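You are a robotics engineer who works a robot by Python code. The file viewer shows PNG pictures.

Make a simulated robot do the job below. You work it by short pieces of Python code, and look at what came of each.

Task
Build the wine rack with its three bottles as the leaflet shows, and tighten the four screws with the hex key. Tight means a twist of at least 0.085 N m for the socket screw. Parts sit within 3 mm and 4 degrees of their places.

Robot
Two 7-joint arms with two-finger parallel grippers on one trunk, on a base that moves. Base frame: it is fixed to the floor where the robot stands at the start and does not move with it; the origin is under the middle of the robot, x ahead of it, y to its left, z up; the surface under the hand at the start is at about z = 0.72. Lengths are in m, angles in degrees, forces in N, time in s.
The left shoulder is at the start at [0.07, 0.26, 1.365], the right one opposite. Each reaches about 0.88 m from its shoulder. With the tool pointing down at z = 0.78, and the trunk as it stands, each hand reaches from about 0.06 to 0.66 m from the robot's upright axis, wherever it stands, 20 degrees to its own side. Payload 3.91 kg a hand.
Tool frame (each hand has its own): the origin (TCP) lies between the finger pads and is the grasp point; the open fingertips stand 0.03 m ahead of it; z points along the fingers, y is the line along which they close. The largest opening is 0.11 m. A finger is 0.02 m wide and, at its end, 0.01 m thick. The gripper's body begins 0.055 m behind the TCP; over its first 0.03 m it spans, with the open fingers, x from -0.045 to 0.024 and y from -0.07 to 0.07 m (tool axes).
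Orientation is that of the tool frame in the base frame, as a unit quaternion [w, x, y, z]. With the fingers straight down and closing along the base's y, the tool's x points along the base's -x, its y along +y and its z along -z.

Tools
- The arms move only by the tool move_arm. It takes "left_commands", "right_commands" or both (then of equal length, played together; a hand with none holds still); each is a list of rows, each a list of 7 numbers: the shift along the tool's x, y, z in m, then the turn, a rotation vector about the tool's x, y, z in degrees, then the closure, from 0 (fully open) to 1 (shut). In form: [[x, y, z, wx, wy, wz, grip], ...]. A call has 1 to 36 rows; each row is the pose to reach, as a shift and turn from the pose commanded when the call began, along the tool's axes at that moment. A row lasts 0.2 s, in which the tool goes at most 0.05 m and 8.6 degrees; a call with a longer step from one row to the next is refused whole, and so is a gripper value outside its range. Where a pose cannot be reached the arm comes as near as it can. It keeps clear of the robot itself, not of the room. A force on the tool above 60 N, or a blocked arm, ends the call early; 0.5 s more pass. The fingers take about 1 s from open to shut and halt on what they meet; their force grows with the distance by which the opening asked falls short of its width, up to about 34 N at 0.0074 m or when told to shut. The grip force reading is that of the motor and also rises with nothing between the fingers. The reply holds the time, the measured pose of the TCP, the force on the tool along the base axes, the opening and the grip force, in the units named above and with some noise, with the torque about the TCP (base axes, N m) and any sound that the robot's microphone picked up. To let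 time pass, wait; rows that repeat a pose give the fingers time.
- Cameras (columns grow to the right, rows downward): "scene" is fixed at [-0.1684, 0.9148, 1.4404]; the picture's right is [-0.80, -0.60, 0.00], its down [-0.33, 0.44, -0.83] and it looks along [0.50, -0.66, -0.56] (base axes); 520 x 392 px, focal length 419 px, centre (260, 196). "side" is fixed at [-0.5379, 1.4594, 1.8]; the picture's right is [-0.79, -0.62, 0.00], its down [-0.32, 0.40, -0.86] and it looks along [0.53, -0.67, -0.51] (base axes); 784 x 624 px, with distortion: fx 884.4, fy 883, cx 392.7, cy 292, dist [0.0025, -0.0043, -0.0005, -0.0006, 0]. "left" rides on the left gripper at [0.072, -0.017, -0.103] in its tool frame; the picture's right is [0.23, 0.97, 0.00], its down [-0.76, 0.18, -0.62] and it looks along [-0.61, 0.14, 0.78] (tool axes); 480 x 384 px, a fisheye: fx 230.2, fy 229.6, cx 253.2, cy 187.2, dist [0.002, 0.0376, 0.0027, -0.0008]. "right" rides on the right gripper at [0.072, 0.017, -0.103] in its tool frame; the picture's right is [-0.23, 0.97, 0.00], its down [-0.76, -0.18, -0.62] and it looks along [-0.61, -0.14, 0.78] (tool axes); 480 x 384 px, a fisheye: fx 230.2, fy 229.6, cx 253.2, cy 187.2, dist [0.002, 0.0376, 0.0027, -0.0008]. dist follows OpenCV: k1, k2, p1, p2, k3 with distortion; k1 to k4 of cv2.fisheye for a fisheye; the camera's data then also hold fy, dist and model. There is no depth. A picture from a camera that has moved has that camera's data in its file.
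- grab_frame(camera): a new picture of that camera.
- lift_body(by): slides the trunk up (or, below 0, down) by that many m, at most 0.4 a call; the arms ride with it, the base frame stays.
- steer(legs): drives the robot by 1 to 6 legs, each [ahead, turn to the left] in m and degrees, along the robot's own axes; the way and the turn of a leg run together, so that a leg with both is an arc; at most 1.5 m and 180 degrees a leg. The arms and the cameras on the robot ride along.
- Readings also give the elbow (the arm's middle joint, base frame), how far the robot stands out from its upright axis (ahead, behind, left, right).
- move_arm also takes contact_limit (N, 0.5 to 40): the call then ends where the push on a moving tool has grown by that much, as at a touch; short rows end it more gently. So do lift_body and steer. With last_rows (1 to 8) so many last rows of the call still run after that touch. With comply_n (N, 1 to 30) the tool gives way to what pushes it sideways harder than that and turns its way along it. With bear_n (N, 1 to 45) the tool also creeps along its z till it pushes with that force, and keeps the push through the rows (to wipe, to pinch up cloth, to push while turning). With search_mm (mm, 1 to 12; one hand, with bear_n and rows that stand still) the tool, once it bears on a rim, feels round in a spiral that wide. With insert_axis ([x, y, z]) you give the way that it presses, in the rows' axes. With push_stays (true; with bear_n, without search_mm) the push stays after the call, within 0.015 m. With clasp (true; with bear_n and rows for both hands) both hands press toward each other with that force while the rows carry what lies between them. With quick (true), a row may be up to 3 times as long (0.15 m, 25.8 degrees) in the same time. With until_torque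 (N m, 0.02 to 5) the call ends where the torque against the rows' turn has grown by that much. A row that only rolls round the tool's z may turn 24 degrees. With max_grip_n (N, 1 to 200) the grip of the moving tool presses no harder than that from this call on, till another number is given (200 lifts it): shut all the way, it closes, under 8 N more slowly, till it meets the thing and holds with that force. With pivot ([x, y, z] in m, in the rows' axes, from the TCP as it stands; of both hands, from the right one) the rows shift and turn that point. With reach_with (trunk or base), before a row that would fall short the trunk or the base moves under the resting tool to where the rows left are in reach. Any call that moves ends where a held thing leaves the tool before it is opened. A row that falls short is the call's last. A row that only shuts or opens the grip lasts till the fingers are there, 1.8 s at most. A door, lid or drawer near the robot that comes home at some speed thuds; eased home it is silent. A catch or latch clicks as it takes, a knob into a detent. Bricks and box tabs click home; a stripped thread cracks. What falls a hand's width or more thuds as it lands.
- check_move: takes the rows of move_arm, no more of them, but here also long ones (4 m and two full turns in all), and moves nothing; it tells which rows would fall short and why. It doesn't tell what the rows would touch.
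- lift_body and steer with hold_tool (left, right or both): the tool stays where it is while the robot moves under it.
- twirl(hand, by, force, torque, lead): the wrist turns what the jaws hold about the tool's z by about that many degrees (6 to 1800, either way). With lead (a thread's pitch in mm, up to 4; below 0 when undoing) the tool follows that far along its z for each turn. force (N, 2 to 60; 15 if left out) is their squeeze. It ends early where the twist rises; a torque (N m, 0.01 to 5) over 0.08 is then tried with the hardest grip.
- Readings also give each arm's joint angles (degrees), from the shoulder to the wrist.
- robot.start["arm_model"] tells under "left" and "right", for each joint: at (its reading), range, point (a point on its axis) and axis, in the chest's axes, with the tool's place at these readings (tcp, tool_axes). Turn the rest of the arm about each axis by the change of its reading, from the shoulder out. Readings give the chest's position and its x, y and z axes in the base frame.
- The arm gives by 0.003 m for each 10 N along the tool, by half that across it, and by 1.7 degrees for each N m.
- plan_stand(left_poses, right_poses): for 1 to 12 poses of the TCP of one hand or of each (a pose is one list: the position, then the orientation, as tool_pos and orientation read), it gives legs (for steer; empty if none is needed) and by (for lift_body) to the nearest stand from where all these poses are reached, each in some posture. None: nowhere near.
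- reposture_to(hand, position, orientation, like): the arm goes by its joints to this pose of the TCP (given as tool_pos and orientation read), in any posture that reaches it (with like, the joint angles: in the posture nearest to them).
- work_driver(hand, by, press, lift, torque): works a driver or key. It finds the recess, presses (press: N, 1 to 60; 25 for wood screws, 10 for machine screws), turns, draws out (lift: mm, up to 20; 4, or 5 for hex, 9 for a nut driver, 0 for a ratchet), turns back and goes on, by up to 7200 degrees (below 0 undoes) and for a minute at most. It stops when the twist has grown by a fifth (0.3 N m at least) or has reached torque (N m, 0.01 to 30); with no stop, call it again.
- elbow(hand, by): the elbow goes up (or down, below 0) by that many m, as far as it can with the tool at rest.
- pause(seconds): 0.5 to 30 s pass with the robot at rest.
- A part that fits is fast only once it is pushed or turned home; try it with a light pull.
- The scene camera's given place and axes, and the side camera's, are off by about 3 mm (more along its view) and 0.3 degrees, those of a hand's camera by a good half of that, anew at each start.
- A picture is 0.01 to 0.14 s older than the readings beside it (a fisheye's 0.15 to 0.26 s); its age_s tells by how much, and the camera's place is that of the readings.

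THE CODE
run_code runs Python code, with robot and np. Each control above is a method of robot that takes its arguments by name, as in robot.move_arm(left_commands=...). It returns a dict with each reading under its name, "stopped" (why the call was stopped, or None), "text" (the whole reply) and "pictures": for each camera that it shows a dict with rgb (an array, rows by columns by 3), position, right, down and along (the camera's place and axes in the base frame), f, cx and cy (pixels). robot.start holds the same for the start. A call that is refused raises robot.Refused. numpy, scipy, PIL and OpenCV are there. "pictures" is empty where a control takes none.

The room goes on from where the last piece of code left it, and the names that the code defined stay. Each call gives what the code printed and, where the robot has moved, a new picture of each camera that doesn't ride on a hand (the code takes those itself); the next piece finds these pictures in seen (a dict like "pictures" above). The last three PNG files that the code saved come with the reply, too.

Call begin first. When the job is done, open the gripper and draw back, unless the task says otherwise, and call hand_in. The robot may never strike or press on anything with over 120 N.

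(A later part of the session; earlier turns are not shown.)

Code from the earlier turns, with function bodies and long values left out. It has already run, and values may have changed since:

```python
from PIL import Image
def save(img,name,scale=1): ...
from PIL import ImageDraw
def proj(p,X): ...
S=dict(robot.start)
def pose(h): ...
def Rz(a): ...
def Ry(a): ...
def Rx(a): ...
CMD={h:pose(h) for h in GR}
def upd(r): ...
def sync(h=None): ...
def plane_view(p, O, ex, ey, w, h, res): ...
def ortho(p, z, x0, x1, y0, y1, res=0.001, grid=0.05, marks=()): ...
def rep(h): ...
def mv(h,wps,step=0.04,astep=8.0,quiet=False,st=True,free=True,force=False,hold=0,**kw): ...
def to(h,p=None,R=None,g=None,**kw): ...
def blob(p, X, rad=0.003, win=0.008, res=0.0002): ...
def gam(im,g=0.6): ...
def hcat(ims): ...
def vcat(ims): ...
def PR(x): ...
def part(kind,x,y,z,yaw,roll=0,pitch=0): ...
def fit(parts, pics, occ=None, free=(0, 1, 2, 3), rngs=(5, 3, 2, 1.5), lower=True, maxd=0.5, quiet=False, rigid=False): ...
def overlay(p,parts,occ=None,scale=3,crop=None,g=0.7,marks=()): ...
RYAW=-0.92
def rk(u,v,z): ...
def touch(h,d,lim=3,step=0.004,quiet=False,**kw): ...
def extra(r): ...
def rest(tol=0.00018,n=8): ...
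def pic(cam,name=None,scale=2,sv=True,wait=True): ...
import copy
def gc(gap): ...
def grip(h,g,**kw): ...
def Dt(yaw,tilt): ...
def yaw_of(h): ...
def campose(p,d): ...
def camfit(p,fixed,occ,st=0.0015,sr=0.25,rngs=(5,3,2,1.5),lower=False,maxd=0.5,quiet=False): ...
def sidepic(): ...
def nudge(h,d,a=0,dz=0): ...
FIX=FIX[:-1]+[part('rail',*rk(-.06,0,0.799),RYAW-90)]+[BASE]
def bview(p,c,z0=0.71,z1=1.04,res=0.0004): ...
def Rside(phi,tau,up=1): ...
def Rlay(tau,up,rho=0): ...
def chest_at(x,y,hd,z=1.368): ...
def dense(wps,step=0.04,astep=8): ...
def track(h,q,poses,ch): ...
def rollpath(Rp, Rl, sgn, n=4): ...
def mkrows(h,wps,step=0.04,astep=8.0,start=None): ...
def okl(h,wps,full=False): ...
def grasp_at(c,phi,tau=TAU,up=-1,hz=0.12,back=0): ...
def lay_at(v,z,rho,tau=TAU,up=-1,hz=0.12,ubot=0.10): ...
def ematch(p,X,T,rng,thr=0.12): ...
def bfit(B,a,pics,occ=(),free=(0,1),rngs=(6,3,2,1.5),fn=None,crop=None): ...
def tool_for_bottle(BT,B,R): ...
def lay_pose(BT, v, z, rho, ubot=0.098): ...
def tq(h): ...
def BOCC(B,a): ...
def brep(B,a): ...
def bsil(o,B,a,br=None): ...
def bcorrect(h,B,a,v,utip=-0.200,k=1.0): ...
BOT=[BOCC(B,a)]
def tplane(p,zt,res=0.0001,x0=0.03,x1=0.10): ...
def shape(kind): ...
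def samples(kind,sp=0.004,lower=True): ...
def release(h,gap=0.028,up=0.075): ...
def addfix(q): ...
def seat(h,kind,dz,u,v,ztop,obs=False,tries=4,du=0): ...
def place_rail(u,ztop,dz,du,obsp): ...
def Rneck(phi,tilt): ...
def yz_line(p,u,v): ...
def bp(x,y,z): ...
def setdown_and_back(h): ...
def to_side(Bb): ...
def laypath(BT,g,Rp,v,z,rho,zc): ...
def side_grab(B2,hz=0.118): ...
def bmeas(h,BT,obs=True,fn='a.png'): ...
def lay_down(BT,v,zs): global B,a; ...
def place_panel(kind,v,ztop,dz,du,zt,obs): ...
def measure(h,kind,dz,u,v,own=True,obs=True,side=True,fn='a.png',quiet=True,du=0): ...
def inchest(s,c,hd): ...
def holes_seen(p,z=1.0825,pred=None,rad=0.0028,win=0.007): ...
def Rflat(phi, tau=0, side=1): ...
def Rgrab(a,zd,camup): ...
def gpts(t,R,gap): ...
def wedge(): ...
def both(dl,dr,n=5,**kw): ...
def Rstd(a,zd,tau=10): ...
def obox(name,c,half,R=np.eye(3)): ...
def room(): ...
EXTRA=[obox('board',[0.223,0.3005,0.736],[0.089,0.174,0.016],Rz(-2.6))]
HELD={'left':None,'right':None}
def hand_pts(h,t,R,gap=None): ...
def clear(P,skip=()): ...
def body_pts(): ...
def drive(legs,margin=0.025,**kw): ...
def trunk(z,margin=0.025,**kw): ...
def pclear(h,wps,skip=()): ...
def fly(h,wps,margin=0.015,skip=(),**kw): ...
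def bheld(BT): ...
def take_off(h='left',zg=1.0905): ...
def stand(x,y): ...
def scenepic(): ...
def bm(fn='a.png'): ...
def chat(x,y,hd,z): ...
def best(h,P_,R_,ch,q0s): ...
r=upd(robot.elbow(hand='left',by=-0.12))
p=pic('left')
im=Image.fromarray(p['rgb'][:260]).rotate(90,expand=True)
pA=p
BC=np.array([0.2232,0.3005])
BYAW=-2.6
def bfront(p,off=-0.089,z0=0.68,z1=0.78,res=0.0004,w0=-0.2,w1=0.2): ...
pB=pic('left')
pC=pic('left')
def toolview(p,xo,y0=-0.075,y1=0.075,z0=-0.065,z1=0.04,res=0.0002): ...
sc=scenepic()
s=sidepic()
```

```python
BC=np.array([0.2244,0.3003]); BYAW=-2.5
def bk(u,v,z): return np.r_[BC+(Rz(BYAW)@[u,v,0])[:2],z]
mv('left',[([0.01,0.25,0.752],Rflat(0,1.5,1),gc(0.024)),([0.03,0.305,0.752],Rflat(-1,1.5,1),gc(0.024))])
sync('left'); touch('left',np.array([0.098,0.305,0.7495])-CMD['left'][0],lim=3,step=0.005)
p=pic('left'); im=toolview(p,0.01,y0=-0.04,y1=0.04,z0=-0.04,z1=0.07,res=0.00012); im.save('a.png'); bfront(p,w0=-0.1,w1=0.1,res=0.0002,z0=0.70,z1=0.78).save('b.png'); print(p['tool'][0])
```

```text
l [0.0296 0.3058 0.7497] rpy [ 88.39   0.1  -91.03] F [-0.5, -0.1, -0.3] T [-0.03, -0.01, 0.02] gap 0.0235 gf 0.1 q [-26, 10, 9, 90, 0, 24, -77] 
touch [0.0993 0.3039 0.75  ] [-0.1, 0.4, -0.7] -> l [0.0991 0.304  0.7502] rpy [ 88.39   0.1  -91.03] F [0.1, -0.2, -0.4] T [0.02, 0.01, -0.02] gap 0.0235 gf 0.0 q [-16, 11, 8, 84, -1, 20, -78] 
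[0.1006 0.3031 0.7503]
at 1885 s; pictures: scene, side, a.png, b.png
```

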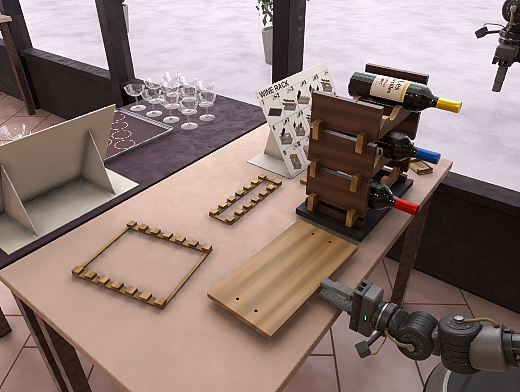

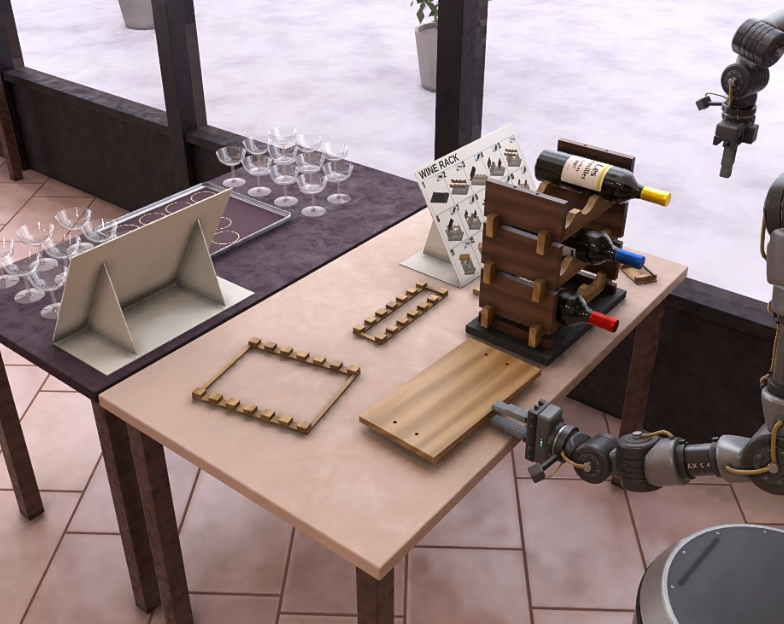

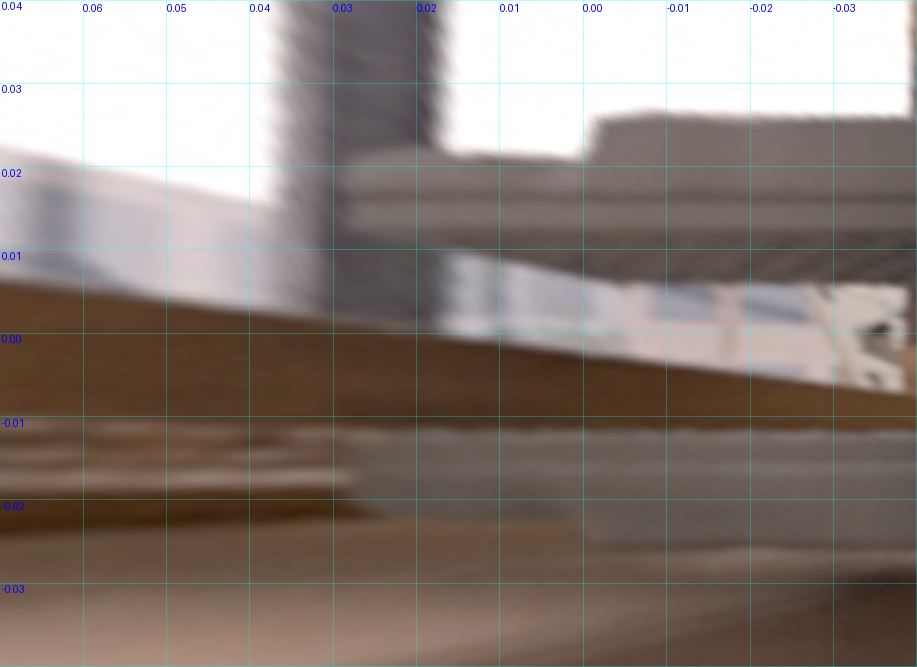

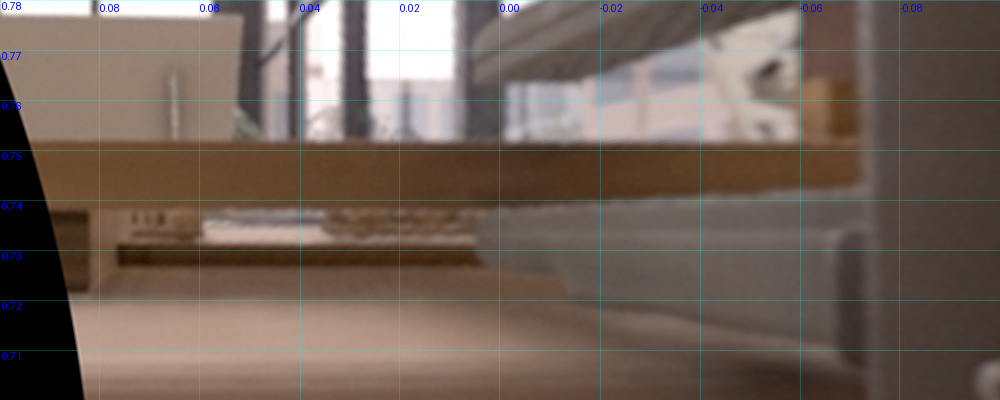

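```python
to('left',CMD['left'][0]+[0,0,-0.002],free=False)
st=touch('left',[0.0295,0,0],lim=2.5,step=0.003)
p=pic('left'); hcat([toolview(p,0.01,y0=-0.04,y1=0.04,z0=-0.04,z1=0.07,res=0.0002),bfront(p,w0=-0.1,w1=0.1,res=0.0002,z0=0.70,z1=0.78)]).save('a.png')
```

```text
l [0.0986 0.3033 0.7481] rpy [ 88.39   0.1  -91.03] F [-0.5, 1.1, -0.1] T [0.01, 0.03, -0.01] gap 0.0235 gf 0.1 q [-16, 11, 8, 83, -1, 20, -78] 
touch [0.1279 0.304  0.7482] [-0.4, 0.1, -0.1] -> l [0.1277 0.304  0.7483] rpy [ 88.39   0.1  -91.03] F [-0.4, 0.0, -0.2] T [0.03, 0.0, -0.03] gap 0.0235 gf 0.0 q [-12, 11, 8, 80, -1, 19, -78]
at 1891 s; pictures: scene, side, a.png
```

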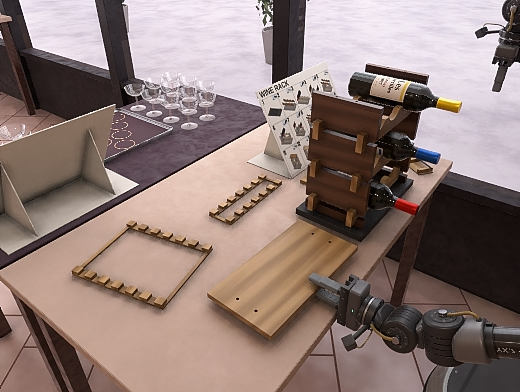

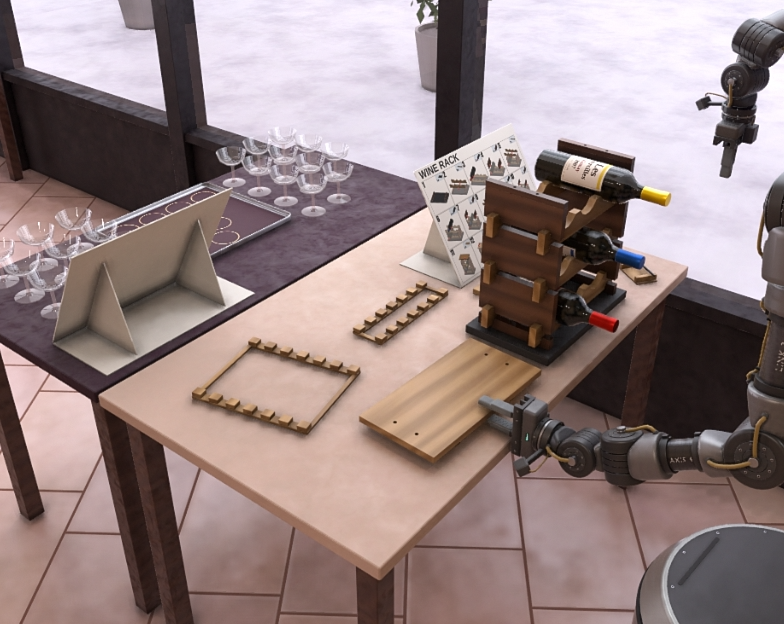

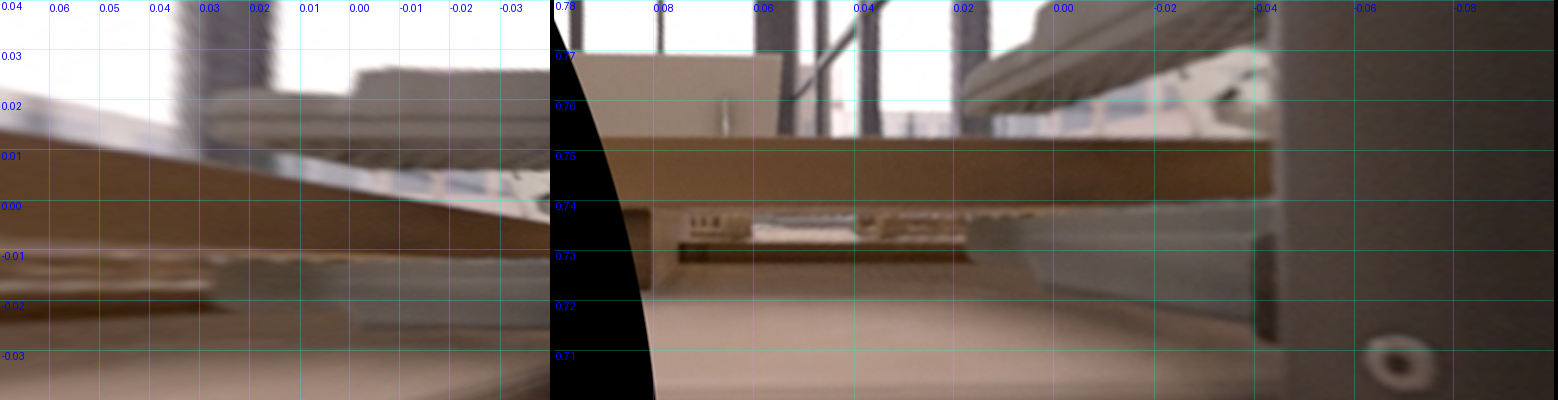

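```python
to('left',CMD['left'][0]+[0,0,-0.0005],Rflat(-1,0.5,1),free=False)
grip('left',1); sync('left'); tq('left')
mv('left',[(CMD['left'][0]+[0,0,0.006],Rflat(-1,-0.5,1))],step=0.002,free=False); tq('left')
p=pic('left'); sc=scenepic()
hcat([toolview(p,0.01,y0=-0.04,y1=0.04,z0=-0.04,z1=0.07,res=0.0002),bfront(p,w0=-0.1,w1=0.1,res=0.0002,z0=0.70,z1=0.78)]).save('a.png')
```

```text
l [0.1285 0.3042 0.7485] rpy [ 89.54   0.34 -91.03] F [-0.4, -0.8, -0.7] T [-0.03, -0.01, 0.01] gap 0.0235 gf 0.0 q [-12, 11, 7, 79, -1, 21, -78] 
l [0.1284 0.304  0.7489] rpy [ 88.97   0.11 -90.92] F [0.3, 0.6, -1.9] T [0.02, 0.37, 0.01] gap 0.014 gf 33.7 q [-12, 11, 7, 80, -1, 20, -78] 
   torque in tool axes [0.37 0.01 0.01] force [ 0.6 -1.9  0.3]
l [0.1294 0.3055 0.7538] rpy [ 91.2    0.07 -90.97] F [0.4, 0.0, -6.1] T [0.0, 0.56, -0.01] gap 0.014 gf 34.1 q [-12, 11, 8, 79, -1, 22, -78] 
   torque in tool axes [ 0.56 -0.01 -0.01] force [-0.  -6.1  0.3]
at 1899 s; pictures: scene, side, a.png
```

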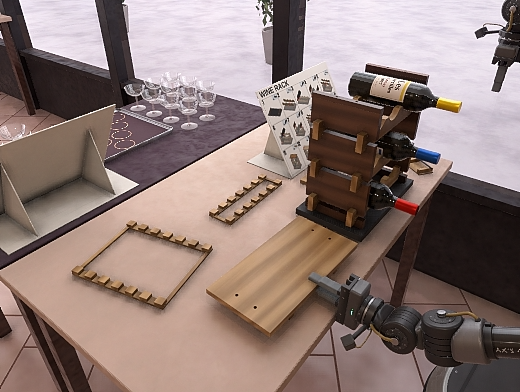

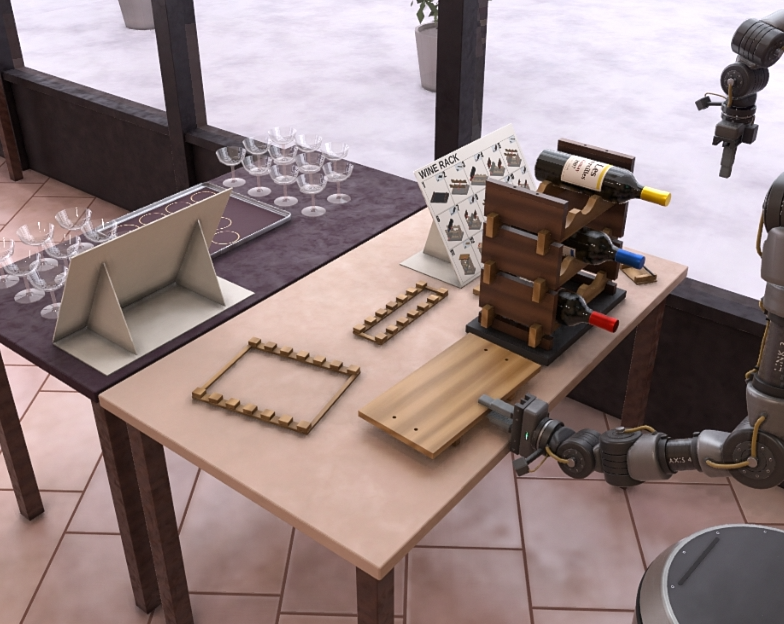

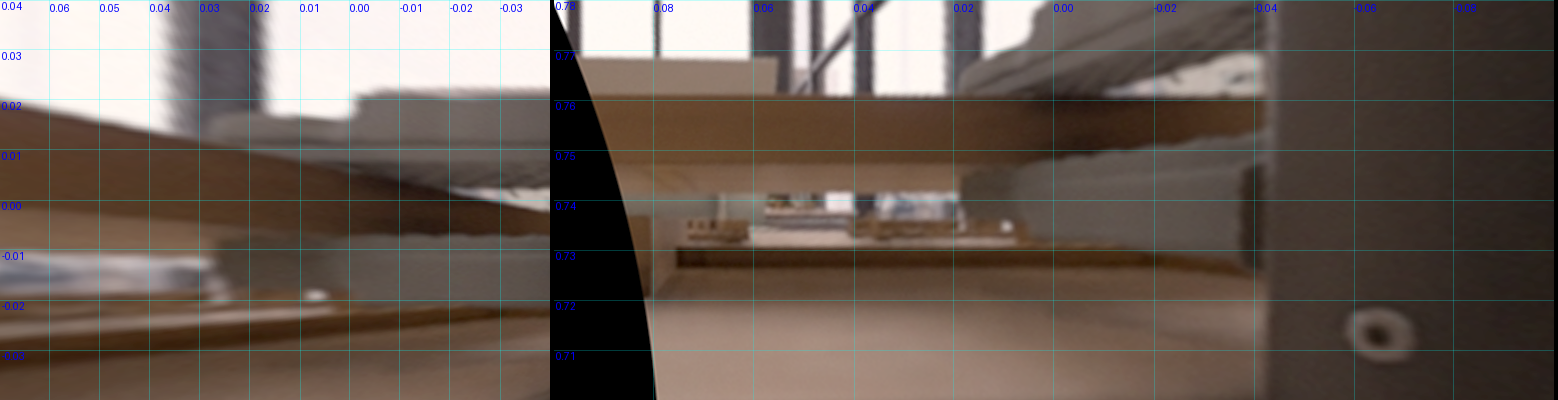

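```python
sync('left')
mv('left',[(CMD['left'][0]+[-0.026,0,0],Rflat(-1,0,1))],step=0.006,free=False)
touch('left',[0,0,-0.009],lim=4,step=0.0015); tq('left')
grip('left',gc(0.022)); tq('left')
p=pic('left'); sc=scenepic()
ortho(sc,0.752,0.08,0.34,0.10,0.5,res=0.0005,grid=0.02).save('b.png')
hcat([toolview(p,0.01,y0=-0.04,y1=0.04,z0=-0.04,z1=0.07,res=0.0002),bfront(p,off=-0.114,w0=-0.1,w1=0.1,res=0.0002,z0=0.70,z1=0.78)]).save('a.png')
```

```text
l [0.1018 0.3052 0.7534] rpy [ 90.    -0.34 -91.03] F [-0.4, 0.5, -5.9] T [0.06, 0.55, 0.03] gap 0.014 gf 34.0 q [-16, 11, 8, 83, -1, 22, -77] 
touch [0.1019 0.3033 0.7479] [-0.4, 0.0, -6.0] -> l [0.1019 0.3032 0.748 ] rpy [ 90.12  -0.34 -90.92] F [0.3, 0.5, -5.2] T [0.07, 0.45, 0.03] gap 0.014 gf 33.8 q [-15, 11, 8, 81, 0, 23, -78] 
   torque in tool axes [0.45 0.03 0.06] force [ 0.5 -5.2  0.3]
l [0.1011 0.3022 0.7467] rpy [ 90.    -0.23 -90.92] F [-0.4, 0.1, 1.8] T [0.03, 0.07, 0.0] gap 0.0215 gf 0.0 q [-15, 11, 8, 81, 0, 23, -78] 
   torque in tool axes [0.07 0.   0.03] force [ 0.1  1.8 -0.4]
at 1906 s; pictures: scene, side, b.png, a.png
```

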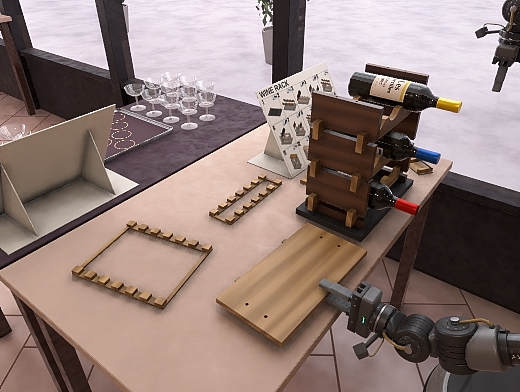

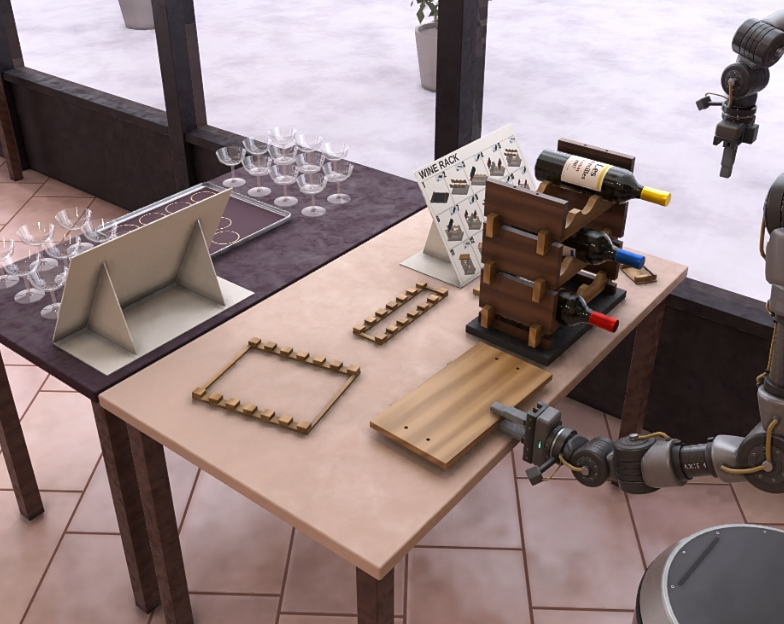

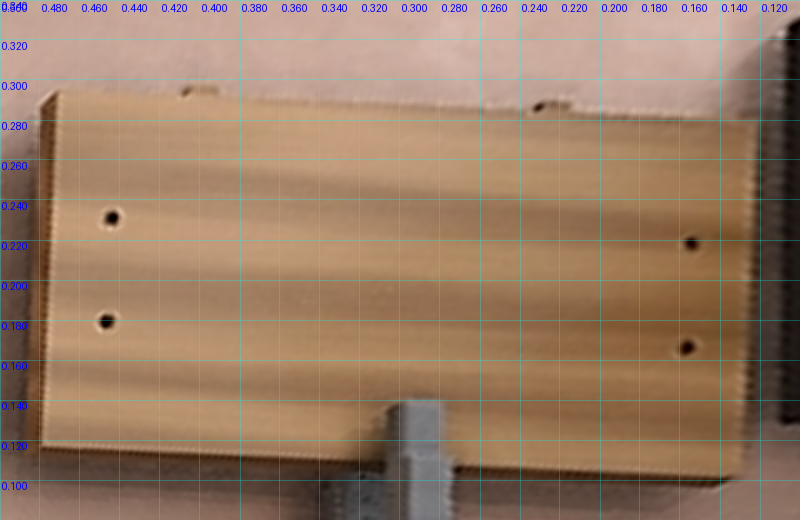

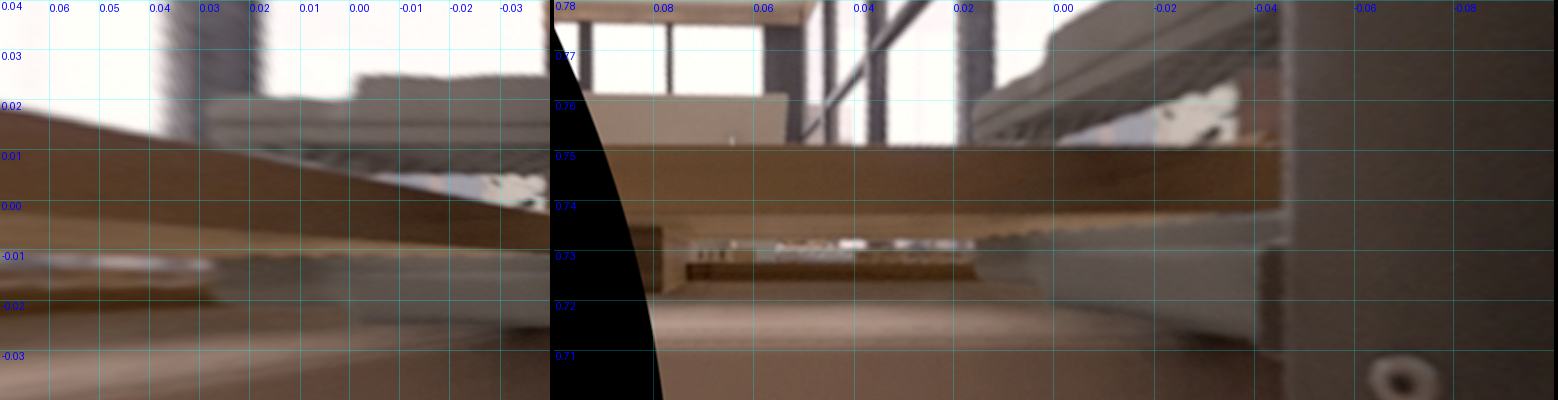

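```python
BC=np.array([0.1987,0.3003])
sync('left'); to('left',CMD['left'][0]+[0,0,0.0012],free=False)
z=CMD['left'][0][2]
mv('left',[([0.103,0.320,z],Rflat(-12.5,0.3,1))],step=0.004,astep=3,contact_limit=3,free=False)
st=touch('left',np.array([0.1245,0.3165,z])-CMD['left'][0],lim=3,step=0.003)
grip('left',1); sync('left'); tq('left')
mv('left',[(CMD['left'][0]+[0,0,0.02],Rflat(-12.5,0,1))],step=0.004,free=False); tq('left')
to('left',CMD['left'][0]+[0,0,0.06],step=0.015); tq('left')
TOP=((0.178,0.348,0.014)); t,R=pose('left')
k=part(TOP,*(t+[0.0742,-0.0162,0.007]),-2.5); ps=[scenepic(),sidepic()]; fit([k],ps,[k]+FIX,free=(0,1,2,3,4,5),maxd=3,lower=True)
hcat([overlay(ps[0],[k],scale=3,crop=(190,170,400,350)),overlay(ps[1],[k],scale=3,crop=(340,290,580,470))]).save('a.png')
```

```text
l [0.1015 0.3031 0.7476] rpy [ 90.12  -0.34 -90.92] F [0.2, -0.9, -0.4] T [-0.03, 0.01, 0.03] gap 0.0218 gf 0.0 q [-15, 11, 8, 81, 0, 23, -78] 
l [0.1043 0.3203 0.7455] rpy [  89.7     0.14 -102.69] F [-0.5, 0.5, 0.1] T [0.02, -0.01, 0.0] gap 0.0218 gf 0.0 q [-14, 20, 5, 76, -9, 29, -73] 
touch [0.1252 0.3202 0.7475] [-0.4, 0.2, 1.4] -> l [0.1252 0.3203 0.7477] rpy [  89.65    0.08 -102.63] F [-0.2, 0.0, 0.1] T [0.0, -0.01, 0.03] gap 0.0218 gf 0.0 q [-11, 21, 4, 74, -9, 28, -73] 
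l [0.1254 0.3198 0.7474] rpy [  89.25   -0.03 -102.68] F [-1.8, -1.3, -0.7] T [-0.04, 0.25, 0.01] gap 0.0138 gf 34.0 q [-12, 21, 4, 75, -9, 28, -73] 
   torque in tool axes [ 0.24  0.01 -0.09] force [-1.7 -0.7 -1.5]
l [0.1255 0.3176 0.7662] rpy [  89.47    0.11 -102.69] F [0.0, -0.4, -5.6] T [0.1, 0.42, 0.0] gap 0.0138 gf 33.6 q [-13, 20, 7, 80, -10, 24, -73] 
   torque in tool axes [ 0.43 -0.    0.01] force [-0.4 -5.6  0.1]
l [0.1252 0.3192 0.8274] rpy [  90.16    0.08 -102.68] F [0.8, -0.1, -6.0] T [0.11, 0.46, -0.01] gap 0.0138 gf 33.6 q [-17, 22, 10, 93, -10, 15, -69] 
   torque in tool axes [ 0.47 -0.01  0.01] force [ 0.1 -6.   0.8]
(0.178, 0.348, 0.014) [ 0.1978  0.3011  0.835  -2.5688 -0.4474 -0.3544] n 667 med 0.11 moved [-1.64 -1.88  0.58 -0.07 -0.45 -0.35]
at 1922 s; pictures: scene, side, a.png
```

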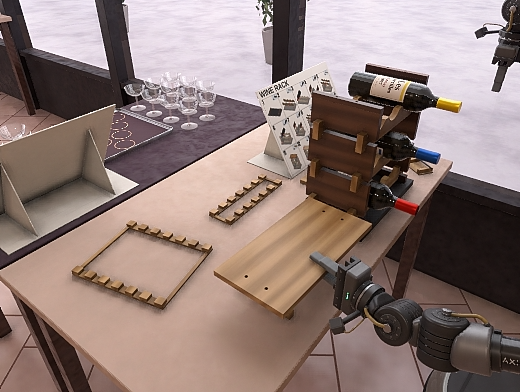

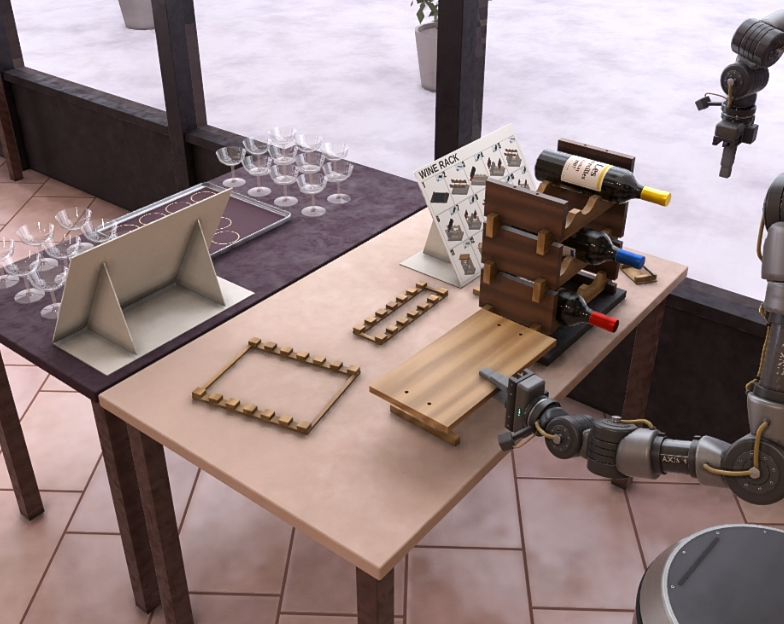

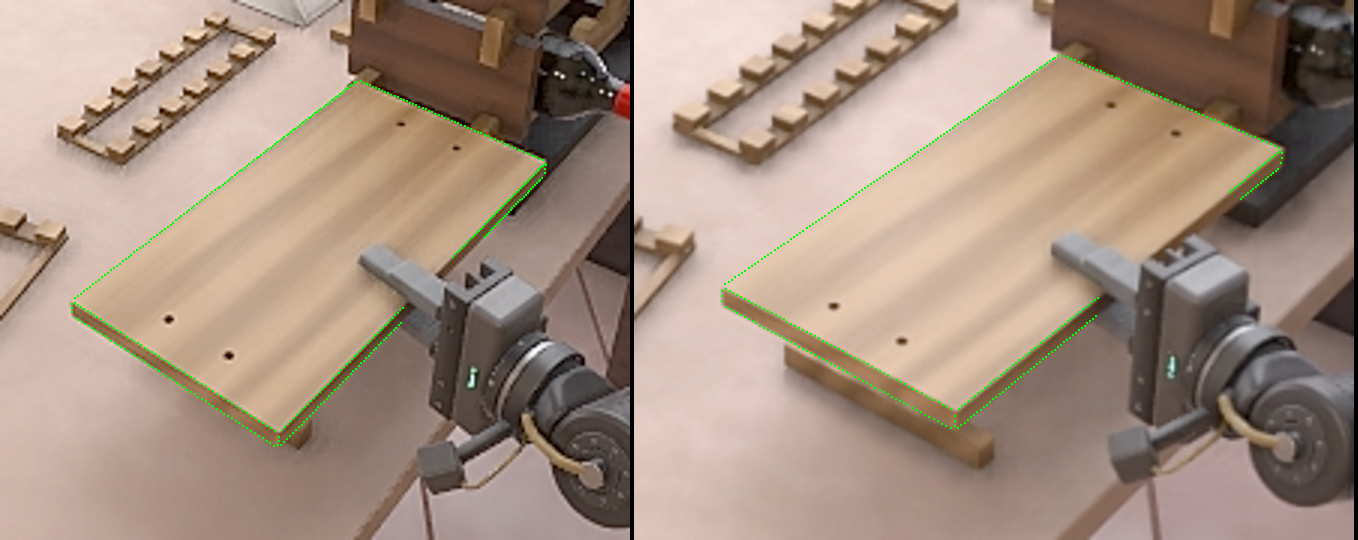

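```python
t,R=pose('left'); TO=R.T@(k['x'][:3]-t); TR=R.T@PR(k['x']); print(TO,TR.round(3))
TO[1]=0.007; 
HELD['left']=np.array([list(TO+TR@[u,v,-0.007])+[0.009] for u in np.linspace(-.082,.082,5) for v in np.linspace(-.167,.167,9)])
EXTRA[:]=[obox('stand',[0.2244,0.3003,0.729],[0.085,0.1,0.009])]
trunk(1.38)
def tpose(z,du=0,dv=0):
    Rb=Rz(RYAW); R=Rflat(RYAW-10.1,0,1); return rk(du,dv,z)-R@TO,R
P_,R_=tpose(1.0965+0.045)
w=[([0.125,0.32,1.135],CMD['left'][1]),(P_,R_)]
print(P_,pclear('left',w),okl('left',w+[tpose(1.0965)]))
```

```text
[-0.0017  0.0074  0.0749] [[ 0.176  0.984  0.008]
 [ 0.003 -0.009  1.   ]
 [ 0.984 -0.176 -0.005]]
clearance (0.047, 'rack') chest [-0.3926, -0.0555, 1.3779] None []
[ 0.1681 -0.0879  1.1345] (0.019, 'rack') 14 rows: every row is in reach
at 1925 s; pictures: scene, side
```

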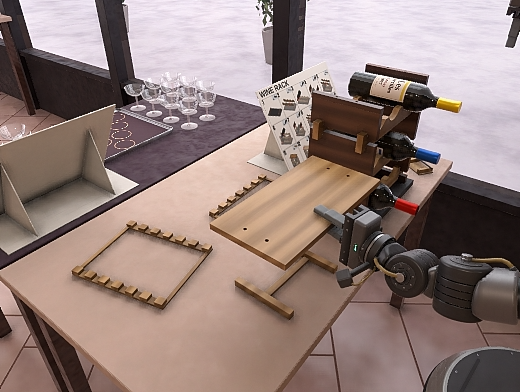

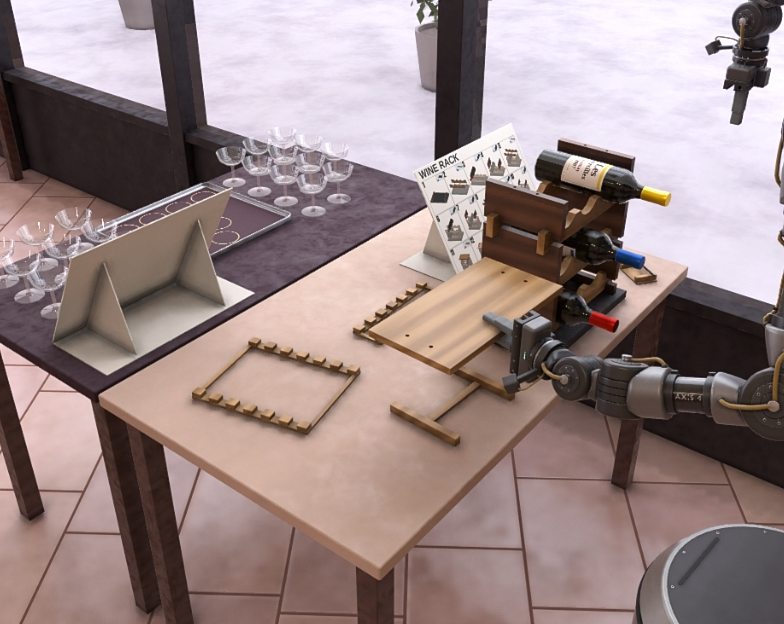

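```python
fly('left',w,step=0.025)
print(S['left_elbow']); print('body',clear(body_pts()))
for P2,R2 in[([0.20,-0.38,1.17],Dt(-280,40)),([0.22,-0.39,1.15],Dt(-275,45))]:
    w2=[([0.10,-0.42,1.19],Dt(-230,20)),(P2,R2)]; print(pclear('right',w2),okl('right',w2))
fly('right',w2); print(S['right_elbow'])
p=pic('right'); save(p['rgb'],'a.png',2)
```

```text
l [ 0.1672 -0.0874  1.1354] rpy [  90.04    0.18 -101.19] F [0.6, -0.6, -6.3] T [0.08, 0.46, -0.03] gap 0.0138 gf 34.4 q [8, -8, -44, 109, 43, -23, -110] 
[-0.231, 0.1215, 1.0136]
body (0.02, 'rack')
(0.096, 'rack') 14 rows: every row is in reach
(0.092, 'rack') 14 rows: every row is in reach
r [ 0.2214 -0.3896  1.1505] rpy [  0.39 -45.1   84.84] F [1.1, 0.5, 0.1] T [0.03, 0.0, -0.01] gap 0.0002 gf 25.6 q [92, 38, -100, 60, -60, 46, 32] 
[-0.0495, -0.5613, 1.3842]
at 1939 s; pictures: scene, side, a.png
```

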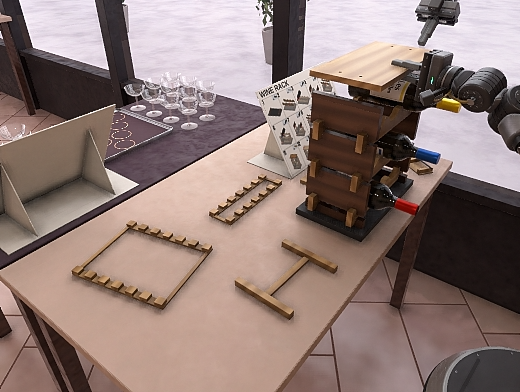

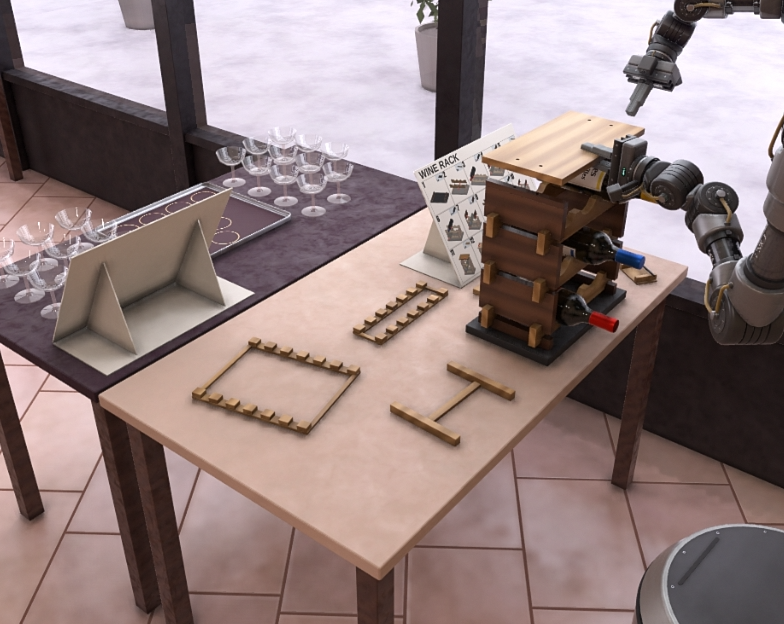

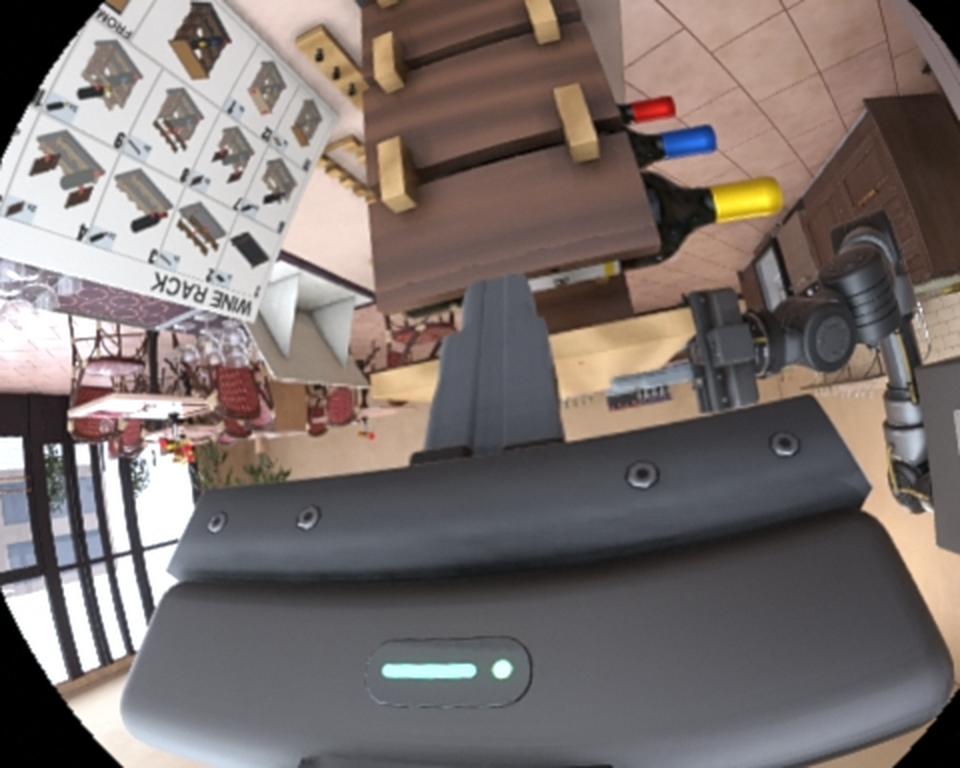

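```python
fly('right',[([0.235,-0.30,1.215],Dt(-272,25),0)])
touch('left',[0,0,-0.037],lim=3,step=0.003)
HUV=[(.026,.145),(-.026,.145),(.026,-.145),(-.026,-.145)]
def bmeasure(k0=None,fn='a.png',cams=('right','scene','side'),verbose=True):
    if k0 is None:
        t,R=pose('left'); k=part(TOP,*(t+R@TO),np.degrees(np.arctan2(R[1,2],R[0,2]))+10.1)
    else: k=copy.deepcopy(k0)
    occ=FIX+BOT+[k]; ps=[]
    for c in cams:
        ps.append(camfit({'scene':scenepic,'side':sidepic}.get(c,lambda:pic(c))(),FIX,occ,maxd=3 if c in('scene','side') else 0.5,quiet=not verbose))
    fit([k],ps,occ,free=(0,1,2,3,4,5),maxd=3,rngs=(4,3,2,1.5),quiet=True)
    d=Rz(-RYAW)@(k['x'][:3]-rk(0,0,1.0965)); print('edges: off mm',(d*1000).round(2),'yaw %.2f roll %.2f pitch %.2f'%(k['x'][3]-RYAW,k['x'][4],k['x'][5]))
    for c,p in zip(cams,ps):
        o=[]
        for u,v in HUV:
            X=k['x'][:3]+PR(k['x'])@[u,v,0]; b=blob(p,X,0.0028,0.007)
            o.append((Rz(-RYAW)@(b[3]-rk(u,v,0)))[:2]*1000 if b and b[1]>0.3 else np.array([np.nan]*2))
        if verbose: print('  ',c,' '.join('(%.1f %.1f)'%tuple(x) for x in o))
    if fn:
        ims=[]
        for c,p in zip(cams,ps):
            cc=proj(p,k['x'][:3]).astype(int)
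            ims.append(overlay(p,FIX+[k],occ,scale=1.7) if 'tool' in p else overlay(p,FIX+[k],occ,scale=2.5,crop=(cc[0]-95,cc[1]-50,cc[0]+95,cc[1]+110)))
        hcat(ims).save(fn)
    return d,k,ps
d,k,ps=bmeasure()
```

```text
r [ 0.2343 -0.3011  1.2157] rpy [ -0.24 -25.5   88.14] F [-1.1, 0.2, 0.5] T [0.03, -0.01, -0.02] gap 0.1099 gf 0.1 q [104, 24, -105, 64, -70, 35, 44] 
touch [ 0.1683 -0.089   1.0978] [-0.4, 0.1, -6.2] -> l [ 0.1686 -0.0885  1.0977] rpy [  90.1     0.13 -101.14] F [0.0, 0.1, -5.6] T [0.13, 0.46, -0.01] gap 0.0138 gf 33.4 q [7, -6, -44, 104, 41, -18, -105] 
cam moved mm [-3.2  1.7 -0.5] deg [-0.22 -0.28 -0.07] n 324 med 0.18
cam moved mm [-0.9 -2.  -0.7] deg [ 0.12 -0.31 -0.15] n 1187 med 0.22
cam moved mm [ 0.3 -0.9  0.4] deg [ 0.14 -0.22 -0.17] n 1163 med 0.22
edges: off mm [-0.47 -1.93  8.68] yaw -0.24 roll 0.06 pitch -0.39
   right (nan nan) (nan nan) (-0.2 -1.8) (0.2 -1.4)
   scene (1.0 -3.4) (1.7 -3.6) (-1.0 -0.8) (0.7 -3.2)
   side (1.2 -3.5) (1.2 -3.1) (-1.2 -1.6) (0.3 -2.9)
at 1948 s; pictures: scene, side, a.png
```

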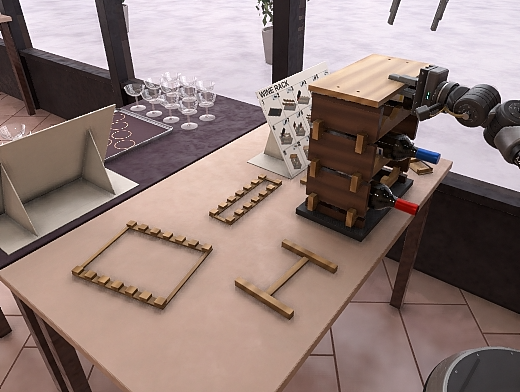

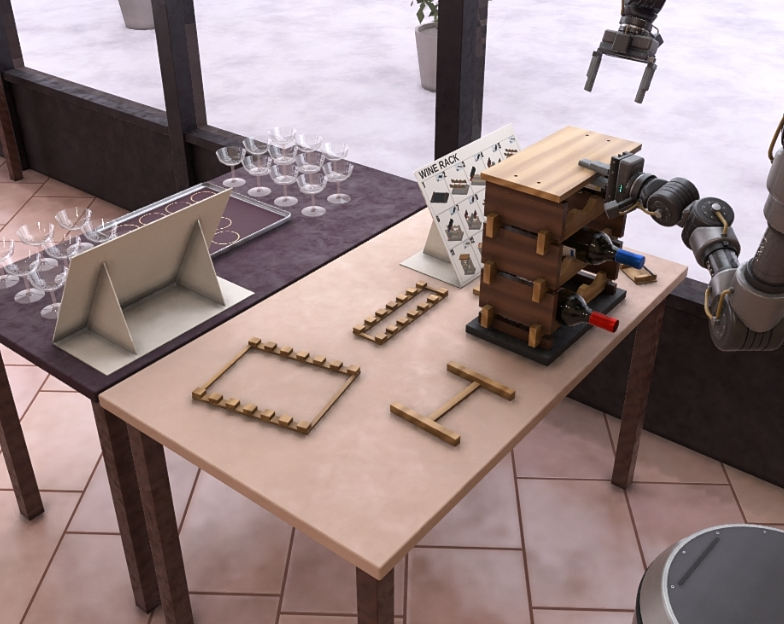

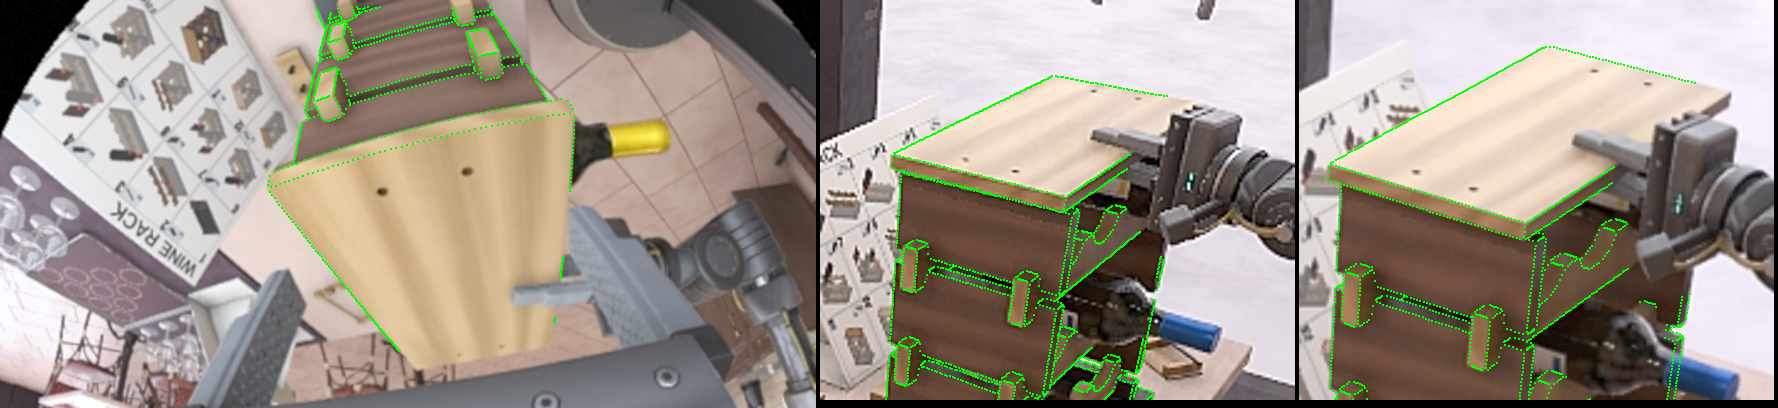

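```python
def bnudge(d,yaw=0,pitch=0,roll=0,**kw):
    t,R=CMD['left']; c=t+R@TO; dR=Rz(RYAW)@Rz(yaw)@Ry(pitch)@Rx(roll)@Rz(-RYAW)
    to('left',c+dR@(t-c)+Rz(RYAW)@np.array(d)*0.001,dR@R,free=False,**kw)
bnudge([0.1,1.5,-5.5],0.22,0.3,0,contact_limit=3)
d,k,ps=bmeasure()
```

```text
l [ 0.1679 -0.0883  1.0934] rpy [  89.92    0.28 -100.73] F [-0.5, 0.0, -5.6] T [0.12, 0.48, 0.0] gap 0.0138 gf 33.8 q [7, -6, -44, 103, 41, -18, -105] 
cam moved mm [-3.2  1.7 -0.5] deg [-0.22 -0.27 -0.09] n 321 med 0.18
cam moved mm [-1.1 -1.9  0.1] deg [ 0.15 -0.3  -0.15] n 1141 med 0.21
cam moved mm [ 0.1 -1.   0. ] deg [ 0.13 -0.23 -0.16] n 1158 med 0.23
edges: off mm [-0.62 -0.95  3.54] yaw 0.22 roll 0.15 pitch -0.32
   right (-1.5 -5.8) (nan nan) (0.8 -0.7) (1.1 -0.7)
   scene (-1.2 -1.0) (-0.7 -2.4) (0.0 0.0) (1.3 -2.7)
   side (-0.9 -1.4) (-0.6 -1.6) (-0.0 0.2) (-0.5 0.1)
at 1951 s; pictures: scene, side, a.png
```

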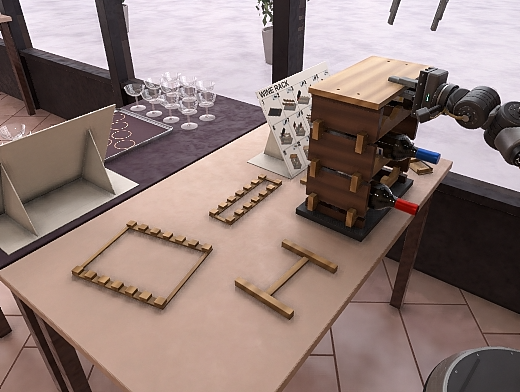

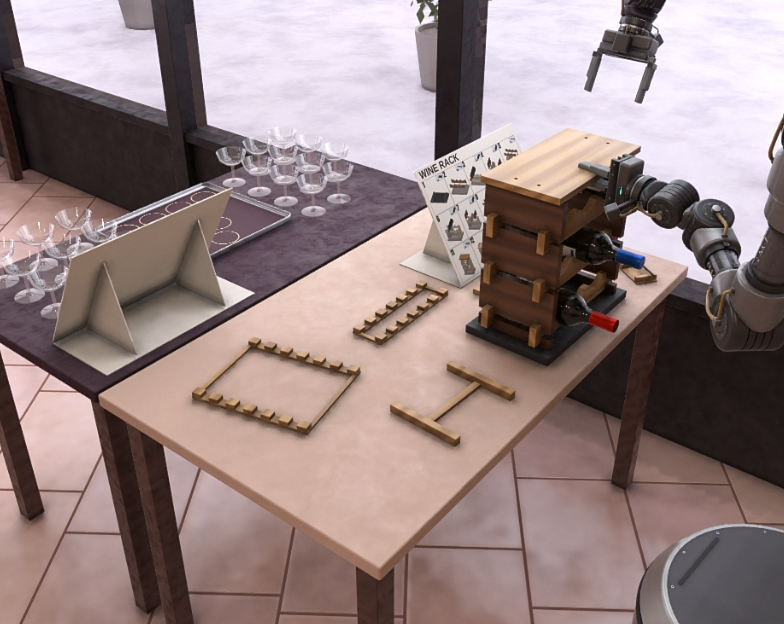

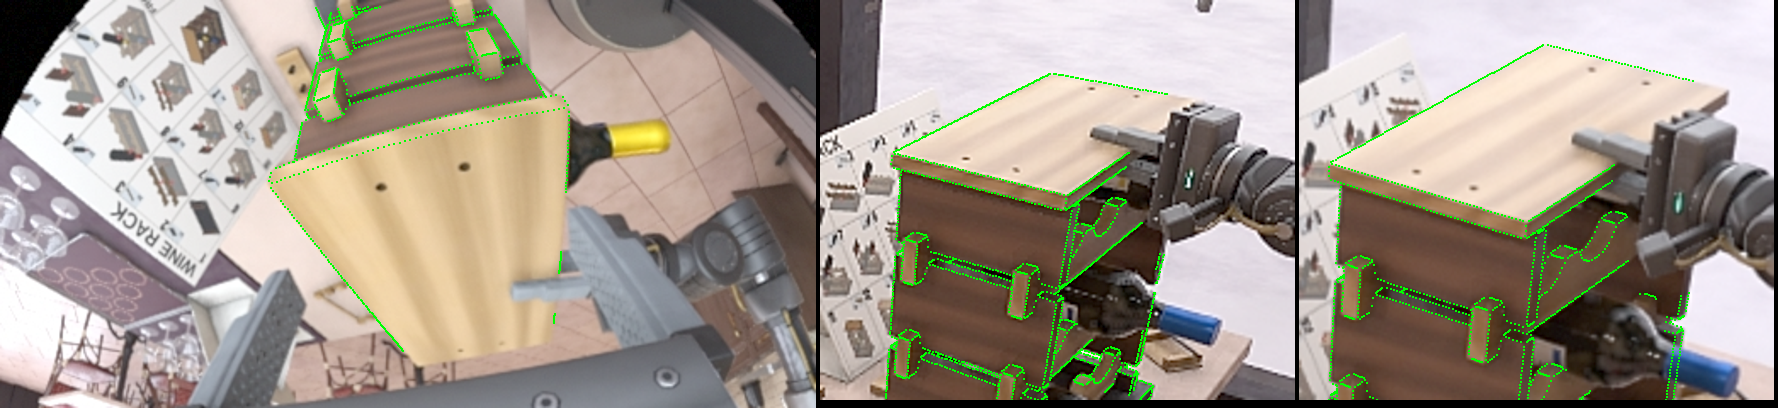

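```python
for i in range(5):
    e=d*1000-np.array([-0.2,-0.4,1.5]); yw=k['x'][3]-RYAW
    if np.abs(e[:2]).max()<0.45 and abs(yw)<0.11 and e[2]<1: print('ok'); break
    bnudge(-e*[0.7,0.7,0.8],-yw*0.55,-k['x'][5]*0.4,-k['x'][4]*0.5,quiet=True); print(S['left_contact_force'])
    d,k,ps=bmeasure(verbose=False)
d,k,ps=bmeasure()
```

```text
[-0.1, -0.5, -5.8]
edges: off mm [ 0.01 -0.33  1.17] yaw 0.23 roll -0.10 pitch 0.17
[-0.6, 0.5, -6.3]
edges: off mm [ 0.03 -0.32  1.15] yaw 0.23 roll -0.10 pitch 0.16
[0.2, -0.5, -5.5]
edges: off mm [-0.62 -0.77  2.14] yaw -0.30 roll 0.29 pitch -0.08
[0.5, 0.8, -6.9]
edges: off mm [0.4  0.07 0.97] yaw 0.22 roll -0.02 pitch -0.30
[0.1, -0.9, -6.0]
edges: off mm [-0.16 -0.04  1.47] yaw -0.29 roll 0.06 pitch -0.21
cam moved mm [-3.2  1.8 -0.5] deg [-0.22 -0.28 -0.08] n 322 med 0.18
cam moved mm [-1.4 -1.9 -0.1] deg [ 0.15 -0.32 -0.15] n 1134 med 0.22
cam moved mm [ 0.3 -1.   0.1] deg [ 0.15 -0.24 -0.18] n 1143 med 0.23
edges: off mm [-0.2   0.02  1.47] yaw -0.27 roll 0.07 pitch -0.19
   right (nan nan) (1.1 -4.1) (0.1 0.1) (0.4 0.5)
   scene (0.7 0.6) (2.2 -2.0) (-2.0 2.2) (-0.4 0.0)
   side (1.0 -0.8) (1.5 -0.9) (-0.8 0.1) (-0.7 1.0)
at 1969 s; pictures: scene, side, a.png
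```

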